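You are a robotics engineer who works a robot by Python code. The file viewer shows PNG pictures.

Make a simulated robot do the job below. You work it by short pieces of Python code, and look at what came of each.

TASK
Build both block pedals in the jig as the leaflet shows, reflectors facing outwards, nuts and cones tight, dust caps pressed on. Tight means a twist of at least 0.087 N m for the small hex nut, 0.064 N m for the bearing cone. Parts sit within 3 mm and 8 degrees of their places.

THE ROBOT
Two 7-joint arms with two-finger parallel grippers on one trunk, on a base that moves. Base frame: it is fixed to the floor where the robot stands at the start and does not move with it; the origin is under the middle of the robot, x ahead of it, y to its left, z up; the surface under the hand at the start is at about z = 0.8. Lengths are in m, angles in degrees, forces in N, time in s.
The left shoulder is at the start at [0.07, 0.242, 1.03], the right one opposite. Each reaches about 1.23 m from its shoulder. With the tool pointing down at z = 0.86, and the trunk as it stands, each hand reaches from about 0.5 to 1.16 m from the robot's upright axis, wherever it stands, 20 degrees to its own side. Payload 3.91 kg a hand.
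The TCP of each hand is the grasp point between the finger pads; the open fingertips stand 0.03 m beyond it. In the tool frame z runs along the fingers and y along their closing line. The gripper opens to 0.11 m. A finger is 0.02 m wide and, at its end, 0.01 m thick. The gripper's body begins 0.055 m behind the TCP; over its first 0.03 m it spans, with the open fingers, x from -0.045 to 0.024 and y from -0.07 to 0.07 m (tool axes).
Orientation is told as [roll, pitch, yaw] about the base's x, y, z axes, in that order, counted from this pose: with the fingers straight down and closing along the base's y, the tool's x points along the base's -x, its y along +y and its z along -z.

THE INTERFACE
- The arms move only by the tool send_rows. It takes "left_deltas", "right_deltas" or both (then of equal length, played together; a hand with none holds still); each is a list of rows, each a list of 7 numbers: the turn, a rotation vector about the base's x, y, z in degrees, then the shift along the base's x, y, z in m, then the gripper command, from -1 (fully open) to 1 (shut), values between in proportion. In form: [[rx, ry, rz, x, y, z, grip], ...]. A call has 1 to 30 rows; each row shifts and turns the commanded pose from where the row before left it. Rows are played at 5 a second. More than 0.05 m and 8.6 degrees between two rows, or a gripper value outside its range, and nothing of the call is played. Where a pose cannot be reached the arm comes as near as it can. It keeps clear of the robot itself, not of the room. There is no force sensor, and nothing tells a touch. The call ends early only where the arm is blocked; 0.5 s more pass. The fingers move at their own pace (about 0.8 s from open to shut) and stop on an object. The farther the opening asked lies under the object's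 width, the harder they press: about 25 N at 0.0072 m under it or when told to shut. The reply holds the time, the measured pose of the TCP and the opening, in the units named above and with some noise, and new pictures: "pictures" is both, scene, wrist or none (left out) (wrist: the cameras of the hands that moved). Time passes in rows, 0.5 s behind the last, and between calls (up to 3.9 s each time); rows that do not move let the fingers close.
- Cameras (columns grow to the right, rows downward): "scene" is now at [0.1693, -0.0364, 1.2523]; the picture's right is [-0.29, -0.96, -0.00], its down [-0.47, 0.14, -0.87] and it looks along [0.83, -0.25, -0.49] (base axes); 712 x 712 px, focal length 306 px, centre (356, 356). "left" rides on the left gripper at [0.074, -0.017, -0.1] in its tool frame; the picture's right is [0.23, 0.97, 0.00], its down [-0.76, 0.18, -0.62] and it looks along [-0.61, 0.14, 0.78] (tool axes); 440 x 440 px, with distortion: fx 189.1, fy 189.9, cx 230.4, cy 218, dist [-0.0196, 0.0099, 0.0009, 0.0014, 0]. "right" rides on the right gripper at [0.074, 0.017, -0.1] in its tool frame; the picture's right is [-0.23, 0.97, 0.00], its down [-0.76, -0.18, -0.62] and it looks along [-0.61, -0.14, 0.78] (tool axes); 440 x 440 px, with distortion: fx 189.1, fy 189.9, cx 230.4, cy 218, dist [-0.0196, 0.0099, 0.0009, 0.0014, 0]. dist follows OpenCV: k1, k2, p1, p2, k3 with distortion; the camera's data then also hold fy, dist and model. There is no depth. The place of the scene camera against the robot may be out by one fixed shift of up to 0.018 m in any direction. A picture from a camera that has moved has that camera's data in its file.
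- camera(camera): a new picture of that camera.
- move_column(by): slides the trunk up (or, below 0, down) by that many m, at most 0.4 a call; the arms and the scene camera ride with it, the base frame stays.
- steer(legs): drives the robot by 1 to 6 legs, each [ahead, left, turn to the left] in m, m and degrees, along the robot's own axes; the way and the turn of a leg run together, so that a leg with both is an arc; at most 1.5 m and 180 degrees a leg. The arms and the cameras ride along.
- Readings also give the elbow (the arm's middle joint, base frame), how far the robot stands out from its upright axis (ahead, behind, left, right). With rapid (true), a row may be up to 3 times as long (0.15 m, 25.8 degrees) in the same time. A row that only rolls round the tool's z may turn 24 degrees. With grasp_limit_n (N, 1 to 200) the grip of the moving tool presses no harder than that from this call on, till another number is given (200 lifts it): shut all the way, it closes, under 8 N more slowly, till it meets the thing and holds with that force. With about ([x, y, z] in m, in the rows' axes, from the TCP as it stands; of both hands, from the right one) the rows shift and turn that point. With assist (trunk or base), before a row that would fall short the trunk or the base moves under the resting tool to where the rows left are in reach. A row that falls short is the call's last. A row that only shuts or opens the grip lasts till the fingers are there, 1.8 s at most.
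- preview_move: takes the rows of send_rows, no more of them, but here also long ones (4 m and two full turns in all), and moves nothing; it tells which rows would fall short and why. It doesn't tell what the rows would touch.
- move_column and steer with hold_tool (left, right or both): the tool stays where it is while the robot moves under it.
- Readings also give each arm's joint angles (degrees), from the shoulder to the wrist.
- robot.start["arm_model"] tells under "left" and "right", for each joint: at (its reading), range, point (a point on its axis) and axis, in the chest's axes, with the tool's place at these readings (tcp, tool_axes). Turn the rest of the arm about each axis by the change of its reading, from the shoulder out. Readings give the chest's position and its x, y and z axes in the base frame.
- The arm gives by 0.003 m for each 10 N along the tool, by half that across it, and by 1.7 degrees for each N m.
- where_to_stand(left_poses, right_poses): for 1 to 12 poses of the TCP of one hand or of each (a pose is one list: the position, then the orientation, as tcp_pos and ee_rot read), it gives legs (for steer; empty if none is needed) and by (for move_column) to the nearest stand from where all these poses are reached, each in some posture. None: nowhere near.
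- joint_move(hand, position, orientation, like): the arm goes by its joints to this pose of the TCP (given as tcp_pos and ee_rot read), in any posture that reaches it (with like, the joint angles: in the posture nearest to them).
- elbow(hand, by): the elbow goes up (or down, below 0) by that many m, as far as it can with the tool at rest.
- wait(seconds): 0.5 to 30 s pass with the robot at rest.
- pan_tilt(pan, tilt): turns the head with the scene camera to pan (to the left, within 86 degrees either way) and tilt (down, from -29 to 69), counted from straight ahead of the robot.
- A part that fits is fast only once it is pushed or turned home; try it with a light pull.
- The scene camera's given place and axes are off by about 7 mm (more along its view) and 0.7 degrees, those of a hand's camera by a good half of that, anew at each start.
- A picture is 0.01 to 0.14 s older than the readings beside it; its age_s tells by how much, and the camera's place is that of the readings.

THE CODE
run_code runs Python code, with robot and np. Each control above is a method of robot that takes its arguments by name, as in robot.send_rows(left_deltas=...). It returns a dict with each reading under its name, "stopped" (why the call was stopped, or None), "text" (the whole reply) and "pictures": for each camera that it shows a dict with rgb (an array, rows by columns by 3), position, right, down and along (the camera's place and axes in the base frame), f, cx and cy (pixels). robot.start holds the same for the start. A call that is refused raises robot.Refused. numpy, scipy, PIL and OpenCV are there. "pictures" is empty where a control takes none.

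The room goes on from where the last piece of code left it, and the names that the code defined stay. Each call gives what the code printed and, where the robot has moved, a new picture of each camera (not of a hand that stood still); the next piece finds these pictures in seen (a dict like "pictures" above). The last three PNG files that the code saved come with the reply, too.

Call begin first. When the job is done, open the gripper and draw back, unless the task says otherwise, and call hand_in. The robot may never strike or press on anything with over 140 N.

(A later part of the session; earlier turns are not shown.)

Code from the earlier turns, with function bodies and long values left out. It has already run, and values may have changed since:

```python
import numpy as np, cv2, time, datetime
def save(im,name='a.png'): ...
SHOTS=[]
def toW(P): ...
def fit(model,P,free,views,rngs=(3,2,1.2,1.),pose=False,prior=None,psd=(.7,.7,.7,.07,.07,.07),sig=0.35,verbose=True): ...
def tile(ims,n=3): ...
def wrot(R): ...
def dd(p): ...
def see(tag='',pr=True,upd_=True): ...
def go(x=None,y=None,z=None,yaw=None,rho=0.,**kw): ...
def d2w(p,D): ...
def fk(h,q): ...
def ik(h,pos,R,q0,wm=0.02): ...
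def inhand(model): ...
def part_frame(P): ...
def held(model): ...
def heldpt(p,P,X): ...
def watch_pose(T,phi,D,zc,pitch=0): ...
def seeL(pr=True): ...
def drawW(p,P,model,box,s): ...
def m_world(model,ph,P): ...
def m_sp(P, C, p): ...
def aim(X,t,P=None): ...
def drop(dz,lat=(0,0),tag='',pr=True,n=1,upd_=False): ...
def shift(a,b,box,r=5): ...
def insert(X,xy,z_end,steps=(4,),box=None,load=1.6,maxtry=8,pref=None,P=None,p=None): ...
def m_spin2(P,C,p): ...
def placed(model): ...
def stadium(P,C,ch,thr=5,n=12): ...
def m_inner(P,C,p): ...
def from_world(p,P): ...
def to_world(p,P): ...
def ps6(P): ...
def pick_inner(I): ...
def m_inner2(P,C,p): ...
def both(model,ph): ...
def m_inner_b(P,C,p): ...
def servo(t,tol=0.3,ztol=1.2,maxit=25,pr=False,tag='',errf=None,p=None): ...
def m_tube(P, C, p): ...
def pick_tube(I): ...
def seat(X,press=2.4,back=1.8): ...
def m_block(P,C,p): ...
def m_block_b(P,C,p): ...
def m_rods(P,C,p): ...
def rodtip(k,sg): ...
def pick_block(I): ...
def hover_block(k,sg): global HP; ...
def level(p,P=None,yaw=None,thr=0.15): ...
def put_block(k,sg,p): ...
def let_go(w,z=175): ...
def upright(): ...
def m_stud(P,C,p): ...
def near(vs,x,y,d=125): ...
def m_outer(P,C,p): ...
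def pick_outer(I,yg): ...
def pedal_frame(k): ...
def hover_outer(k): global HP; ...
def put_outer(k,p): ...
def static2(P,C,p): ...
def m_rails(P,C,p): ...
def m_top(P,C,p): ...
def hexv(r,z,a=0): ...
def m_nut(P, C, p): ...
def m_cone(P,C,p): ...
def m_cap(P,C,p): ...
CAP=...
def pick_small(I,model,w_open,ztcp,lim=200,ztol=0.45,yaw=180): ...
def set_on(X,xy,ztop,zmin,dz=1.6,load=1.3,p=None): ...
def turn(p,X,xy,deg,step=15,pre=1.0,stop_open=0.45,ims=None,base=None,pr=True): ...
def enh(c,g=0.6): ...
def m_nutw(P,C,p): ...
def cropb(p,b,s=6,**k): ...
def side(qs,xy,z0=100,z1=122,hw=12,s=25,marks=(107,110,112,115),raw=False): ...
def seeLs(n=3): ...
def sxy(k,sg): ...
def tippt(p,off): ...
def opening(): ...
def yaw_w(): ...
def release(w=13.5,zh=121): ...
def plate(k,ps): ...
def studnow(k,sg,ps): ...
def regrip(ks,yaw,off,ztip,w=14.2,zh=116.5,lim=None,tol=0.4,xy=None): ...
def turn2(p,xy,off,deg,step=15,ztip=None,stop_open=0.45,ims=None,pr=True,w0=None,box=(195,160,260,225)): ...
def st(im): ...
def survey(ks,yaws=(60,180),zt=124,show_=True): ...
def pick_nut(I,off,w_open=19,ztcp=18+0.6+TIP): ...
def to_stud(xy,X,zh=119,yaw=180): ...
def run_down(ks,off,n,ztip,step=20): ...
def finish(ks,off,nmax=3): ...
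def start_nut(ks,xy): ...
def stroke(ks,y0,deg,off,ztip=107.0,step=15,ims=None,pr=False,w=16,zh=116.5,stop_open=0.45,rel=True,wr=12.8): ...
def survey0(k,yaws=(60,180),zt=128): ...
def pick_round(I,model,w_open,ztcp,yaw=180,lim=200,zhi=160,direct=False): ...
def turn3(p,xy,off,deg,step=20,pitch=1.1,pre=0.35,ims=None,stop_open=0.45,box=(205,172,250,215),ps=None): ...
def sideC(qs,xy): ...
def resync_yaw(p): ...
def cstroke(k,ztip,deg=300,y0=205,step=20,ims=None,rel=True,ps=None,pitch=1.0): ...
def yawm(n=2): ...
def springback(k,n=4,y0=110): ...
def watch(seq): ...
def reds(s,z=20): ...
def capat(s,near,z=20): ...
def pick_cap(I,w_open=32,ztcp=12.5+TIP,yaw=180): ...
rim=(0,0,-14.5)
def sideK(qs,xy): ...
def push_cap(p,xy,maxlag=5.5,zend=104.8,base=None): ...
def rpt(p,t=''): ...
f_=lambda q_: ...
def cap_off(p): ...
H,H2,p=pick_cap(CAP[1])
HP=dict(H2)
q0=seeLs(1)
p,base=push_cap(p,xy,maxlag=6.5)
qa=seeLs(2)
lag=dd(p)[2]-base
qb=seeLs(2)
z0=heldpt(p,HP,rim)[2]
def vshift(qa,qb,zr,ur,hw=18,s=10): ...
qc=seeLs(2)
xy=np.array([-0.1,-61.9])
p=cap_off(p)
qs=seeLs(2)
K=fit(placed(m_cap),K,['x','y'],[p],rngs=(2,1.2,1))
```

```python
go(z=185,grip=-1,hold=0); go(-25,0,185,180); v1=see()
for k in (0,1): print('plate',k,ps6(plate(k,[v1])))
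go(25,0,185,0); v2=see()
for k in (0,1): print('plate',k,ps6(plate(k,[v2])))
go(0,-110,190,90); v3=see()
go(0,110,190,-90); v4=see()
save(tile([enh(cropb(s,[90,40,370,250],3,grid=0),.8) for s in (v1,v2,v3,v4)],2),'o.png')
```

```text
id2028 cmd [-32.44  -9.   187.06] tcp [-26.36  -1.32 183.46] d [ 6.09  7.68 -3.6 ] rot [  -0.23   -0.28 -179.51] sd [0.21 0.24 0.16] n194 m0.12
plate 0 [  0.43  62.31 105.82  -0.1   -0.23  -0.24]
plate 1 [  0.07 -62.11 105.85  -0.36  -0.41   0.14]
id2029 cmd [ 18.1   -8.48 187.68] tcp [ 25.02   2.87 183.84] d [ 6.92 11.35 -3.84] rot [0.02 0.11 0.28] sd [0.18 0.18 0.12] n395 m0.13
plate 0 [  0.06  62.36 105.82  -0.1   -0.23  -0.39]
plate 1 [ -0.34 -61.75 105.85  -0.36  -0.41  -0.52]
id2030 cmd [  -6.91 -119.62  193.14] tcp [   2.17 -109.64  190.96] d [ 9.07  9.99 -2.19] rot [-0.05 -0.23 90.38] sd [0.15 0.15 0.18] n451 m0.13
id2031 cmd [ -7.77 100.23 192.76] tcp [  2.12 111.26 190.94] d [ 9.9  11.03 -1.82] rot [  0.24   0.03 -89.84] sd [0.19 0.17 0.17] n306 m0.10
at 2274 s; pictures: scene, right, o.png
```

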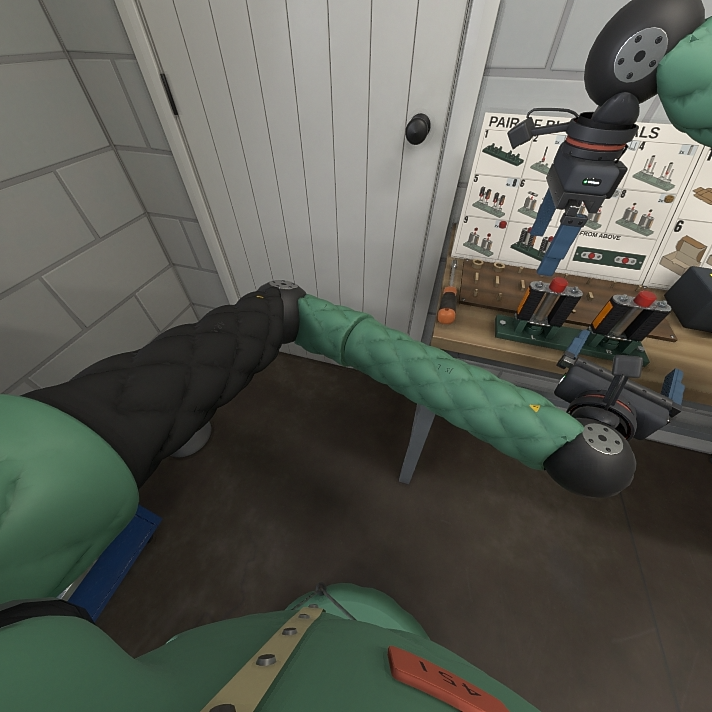

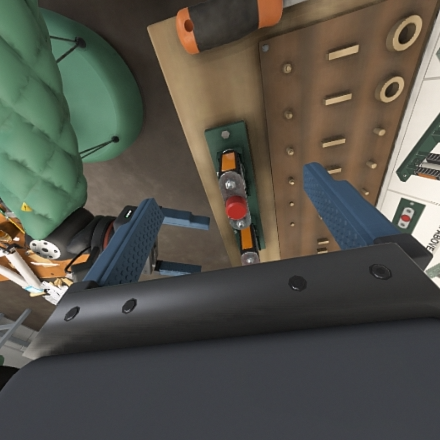

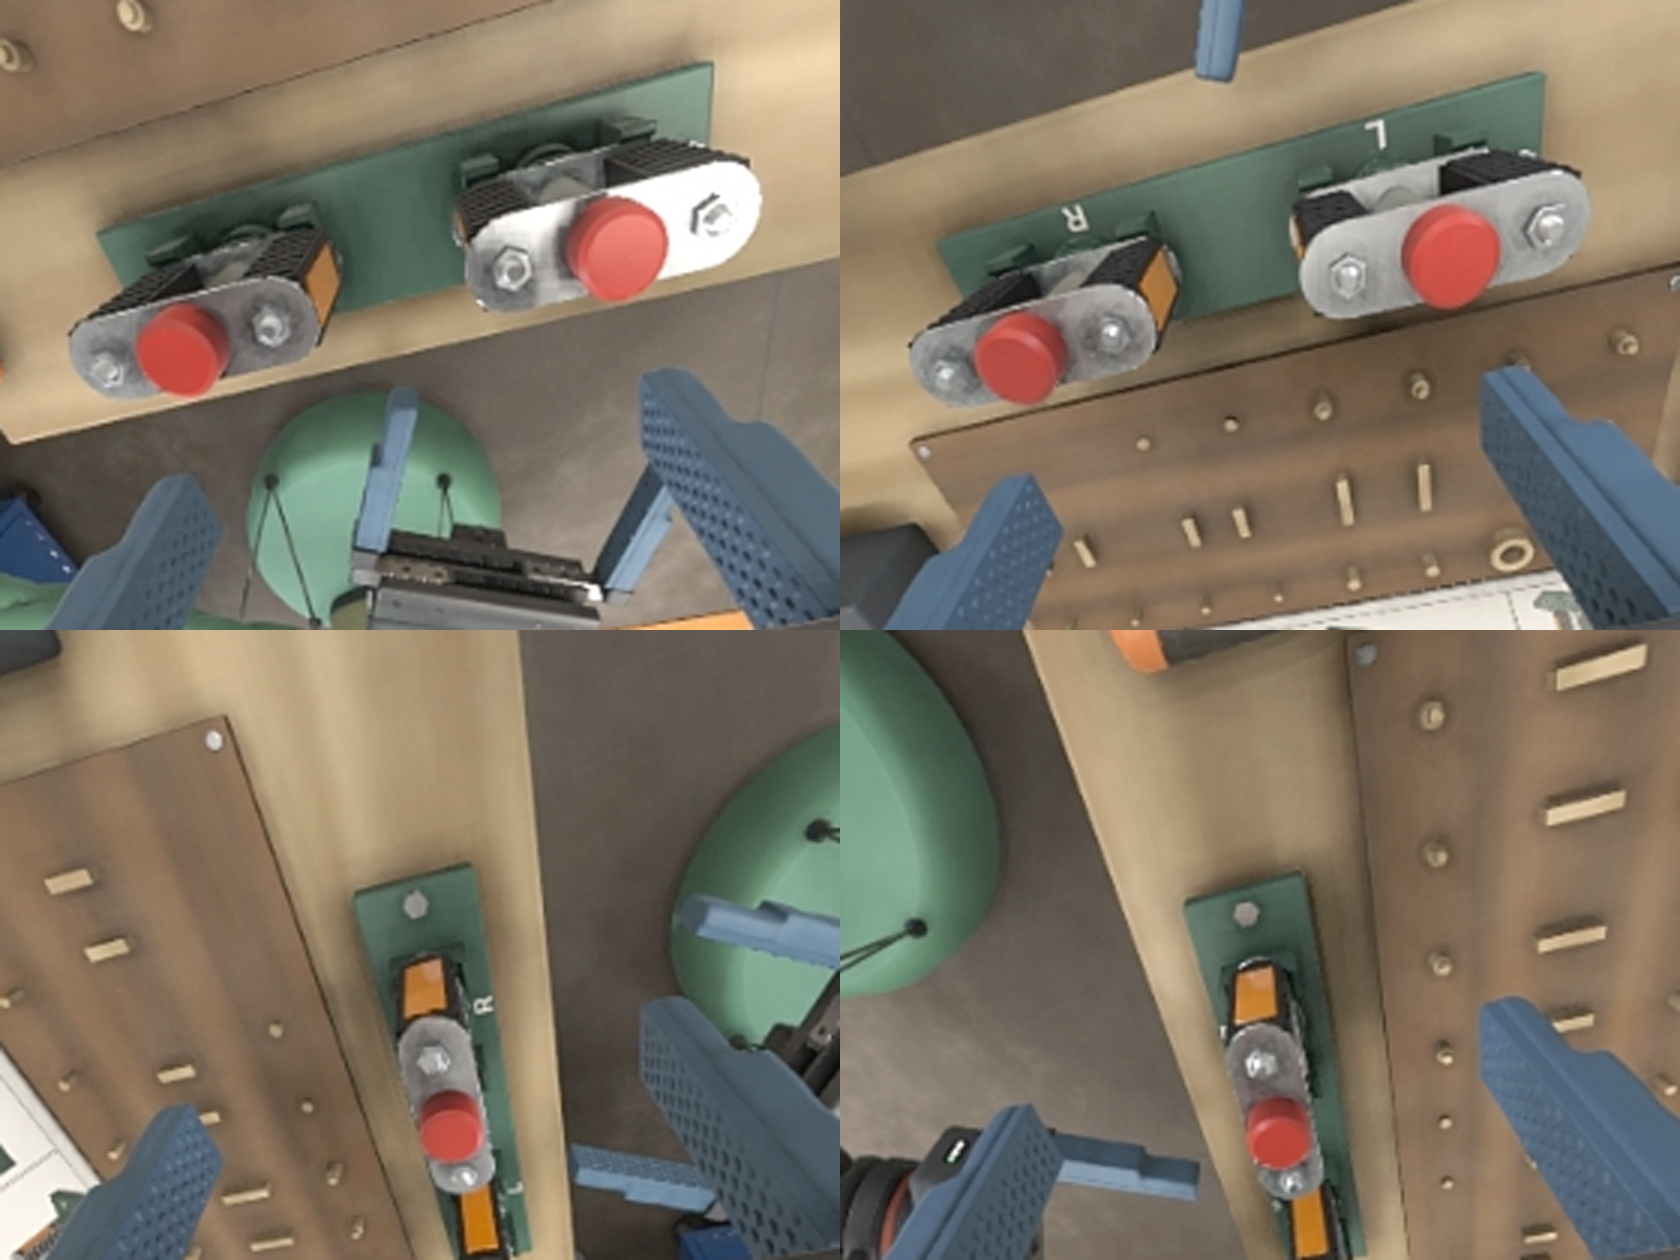

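```python
go(z=270,hold=0); go(0,-60,270,0,hold=2); v5=see()
watch([((0,-62),-25,285,150)]); qf=seeLs(2)
watch([((0,62),-35,285,150),((0,62),-35,310,190)])
r=go(-90,-170,300,0,hold=2); print(r['stopped'],r['left_opening'],r['right_opening'],np.round(toW(np.array(r['left_tcp_pos']))),np.round(toW(np.array(r['right_tcp_pos']))))
r=robot.pan_tilt(pan=-28,tilt=32); sc=r['pictures']['scene']
early=[s for s in SHOTS if s['cam']=='right' and 'n' in s and toW(s['tp'])[2]>150][:400]
print([(s['id'],np.round(toW(s['tp'])).tolist(),round(wrot(s['tR'])[2])) for s in early[:12]])
save(np.hstack([robot.start['pictures']['scene']['rgb'],sc['rgb']]),'o.png')
save(enh(cropb(qf[0],[20,40,330,200],5,grid=0),.8),'b.png')
```

```text
id2032 cmd [ -8.62 -70.28 272.38] tcp [  0.01 -60.06 269.84] d [ 8.63 10.22 -2.55] rot [0.12 0.22 0.06] sd [0.24 0.26 0.2 ] n393 m0.11
None [0.  1.1 0.2]
None [-0.1  2.9  1.1]
None [ 12.9 -11.1 -27.1]
None 0.1097 0.1101 [-167.  158.   89.] [ -90. -169.  298.]
[(126, [150.0, 153.0, 171.0], 0), (127, [221.0, 150.0, 173.0], 0), (128, [239.0, 111.0, 171.0], 0), (129, [199.0, 91.0, 172.0], -60), (130, [200.0, 110.0, 172.0], -90), (131, [197.0, 131.0, 173.0], 60), (132, [204.0, 168.0, 160.0], 0), (139, [204.0, 168.0, 201.0], 0), (140, [-1.0, 63.0, 208.0], 0), (141, [202.0, 165.0, 190.0], 0), (142, [204.0, 166.0, 151.0], 0), (153, [15.0, 160.0, 166.0], 0)]
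at 2285 s; pictures: scene, right, left, o.png, b.png
```

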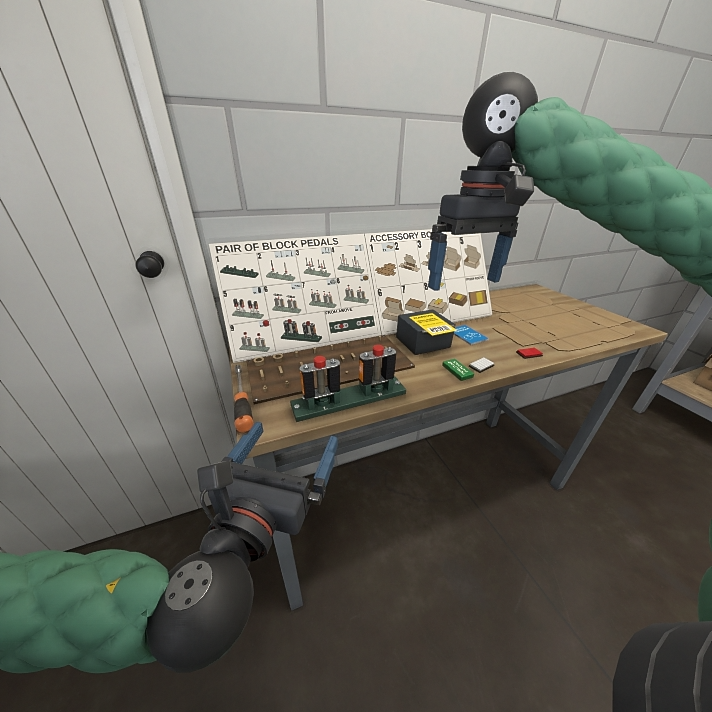

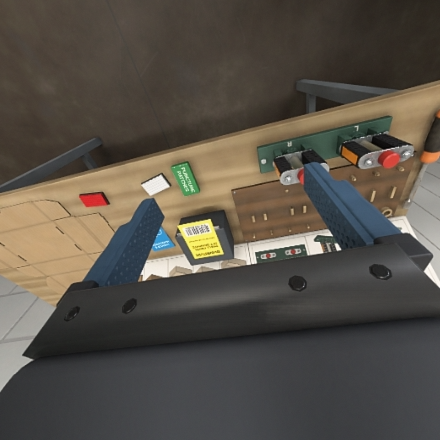

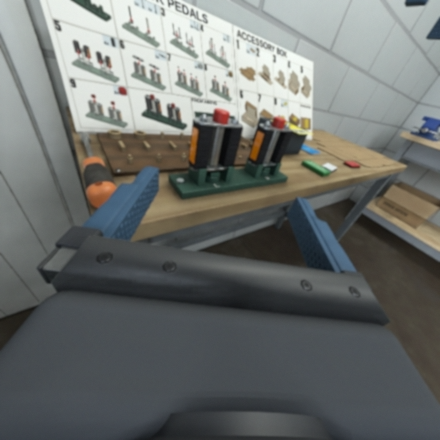

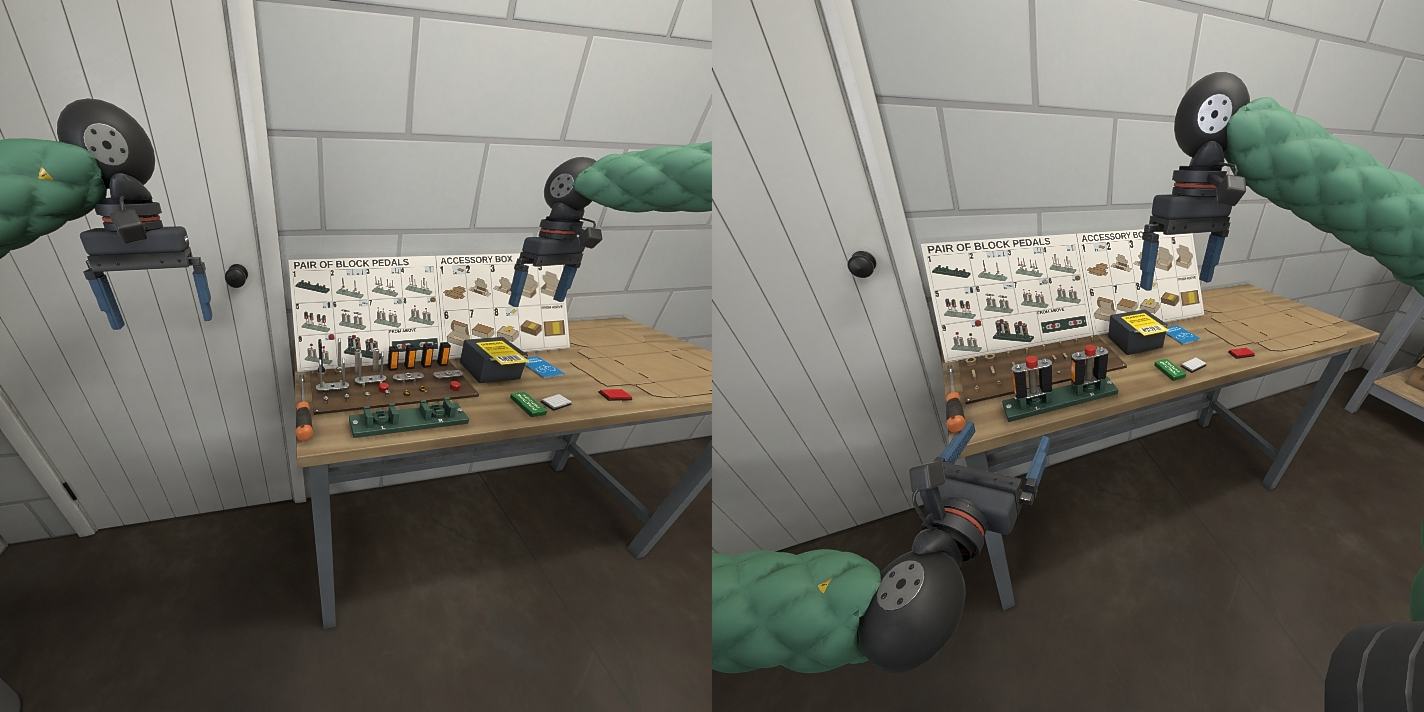

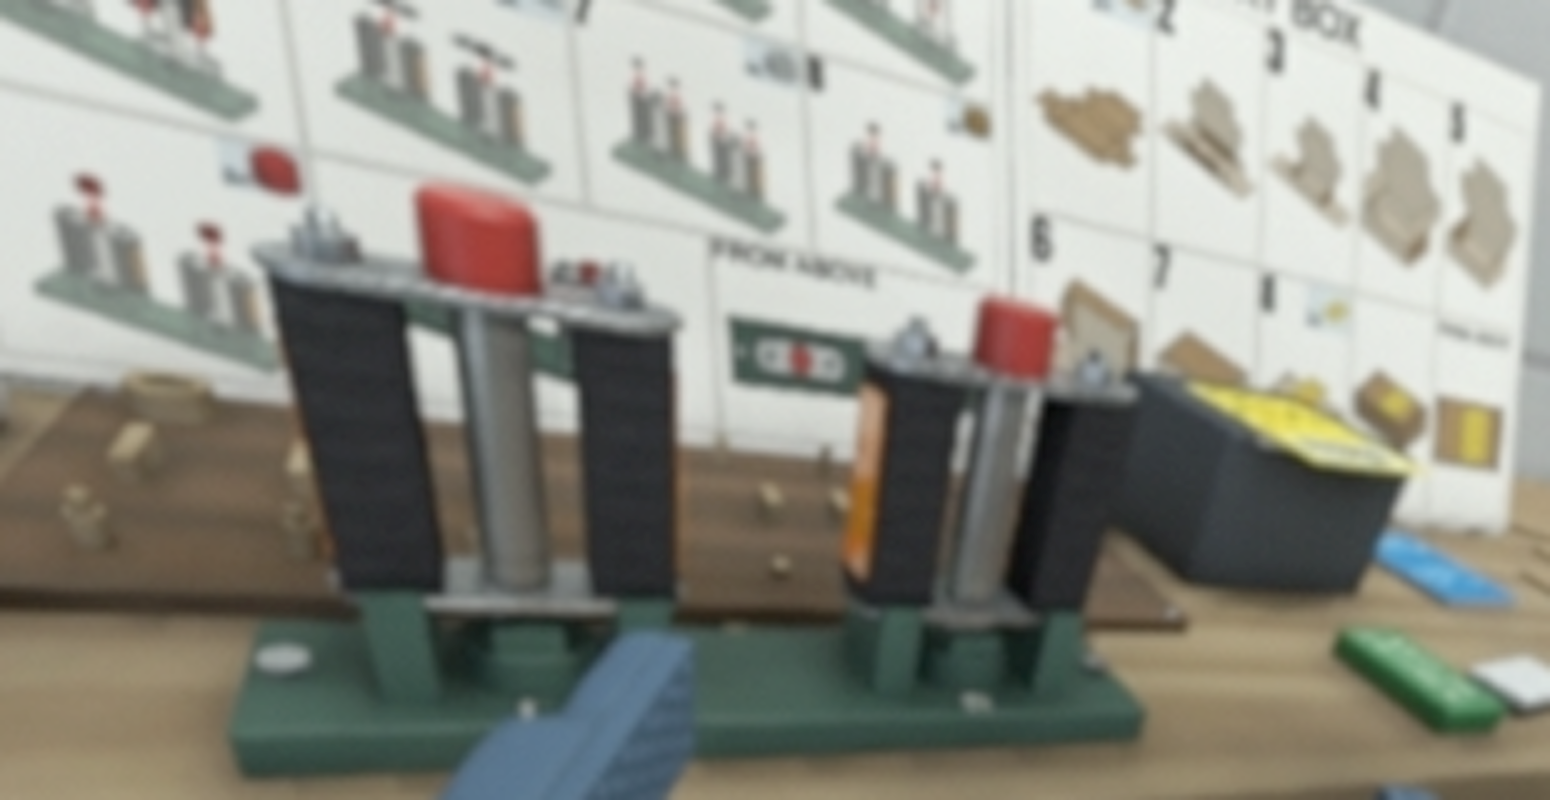

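Request:
hand_in()

```text
Handed in.
```

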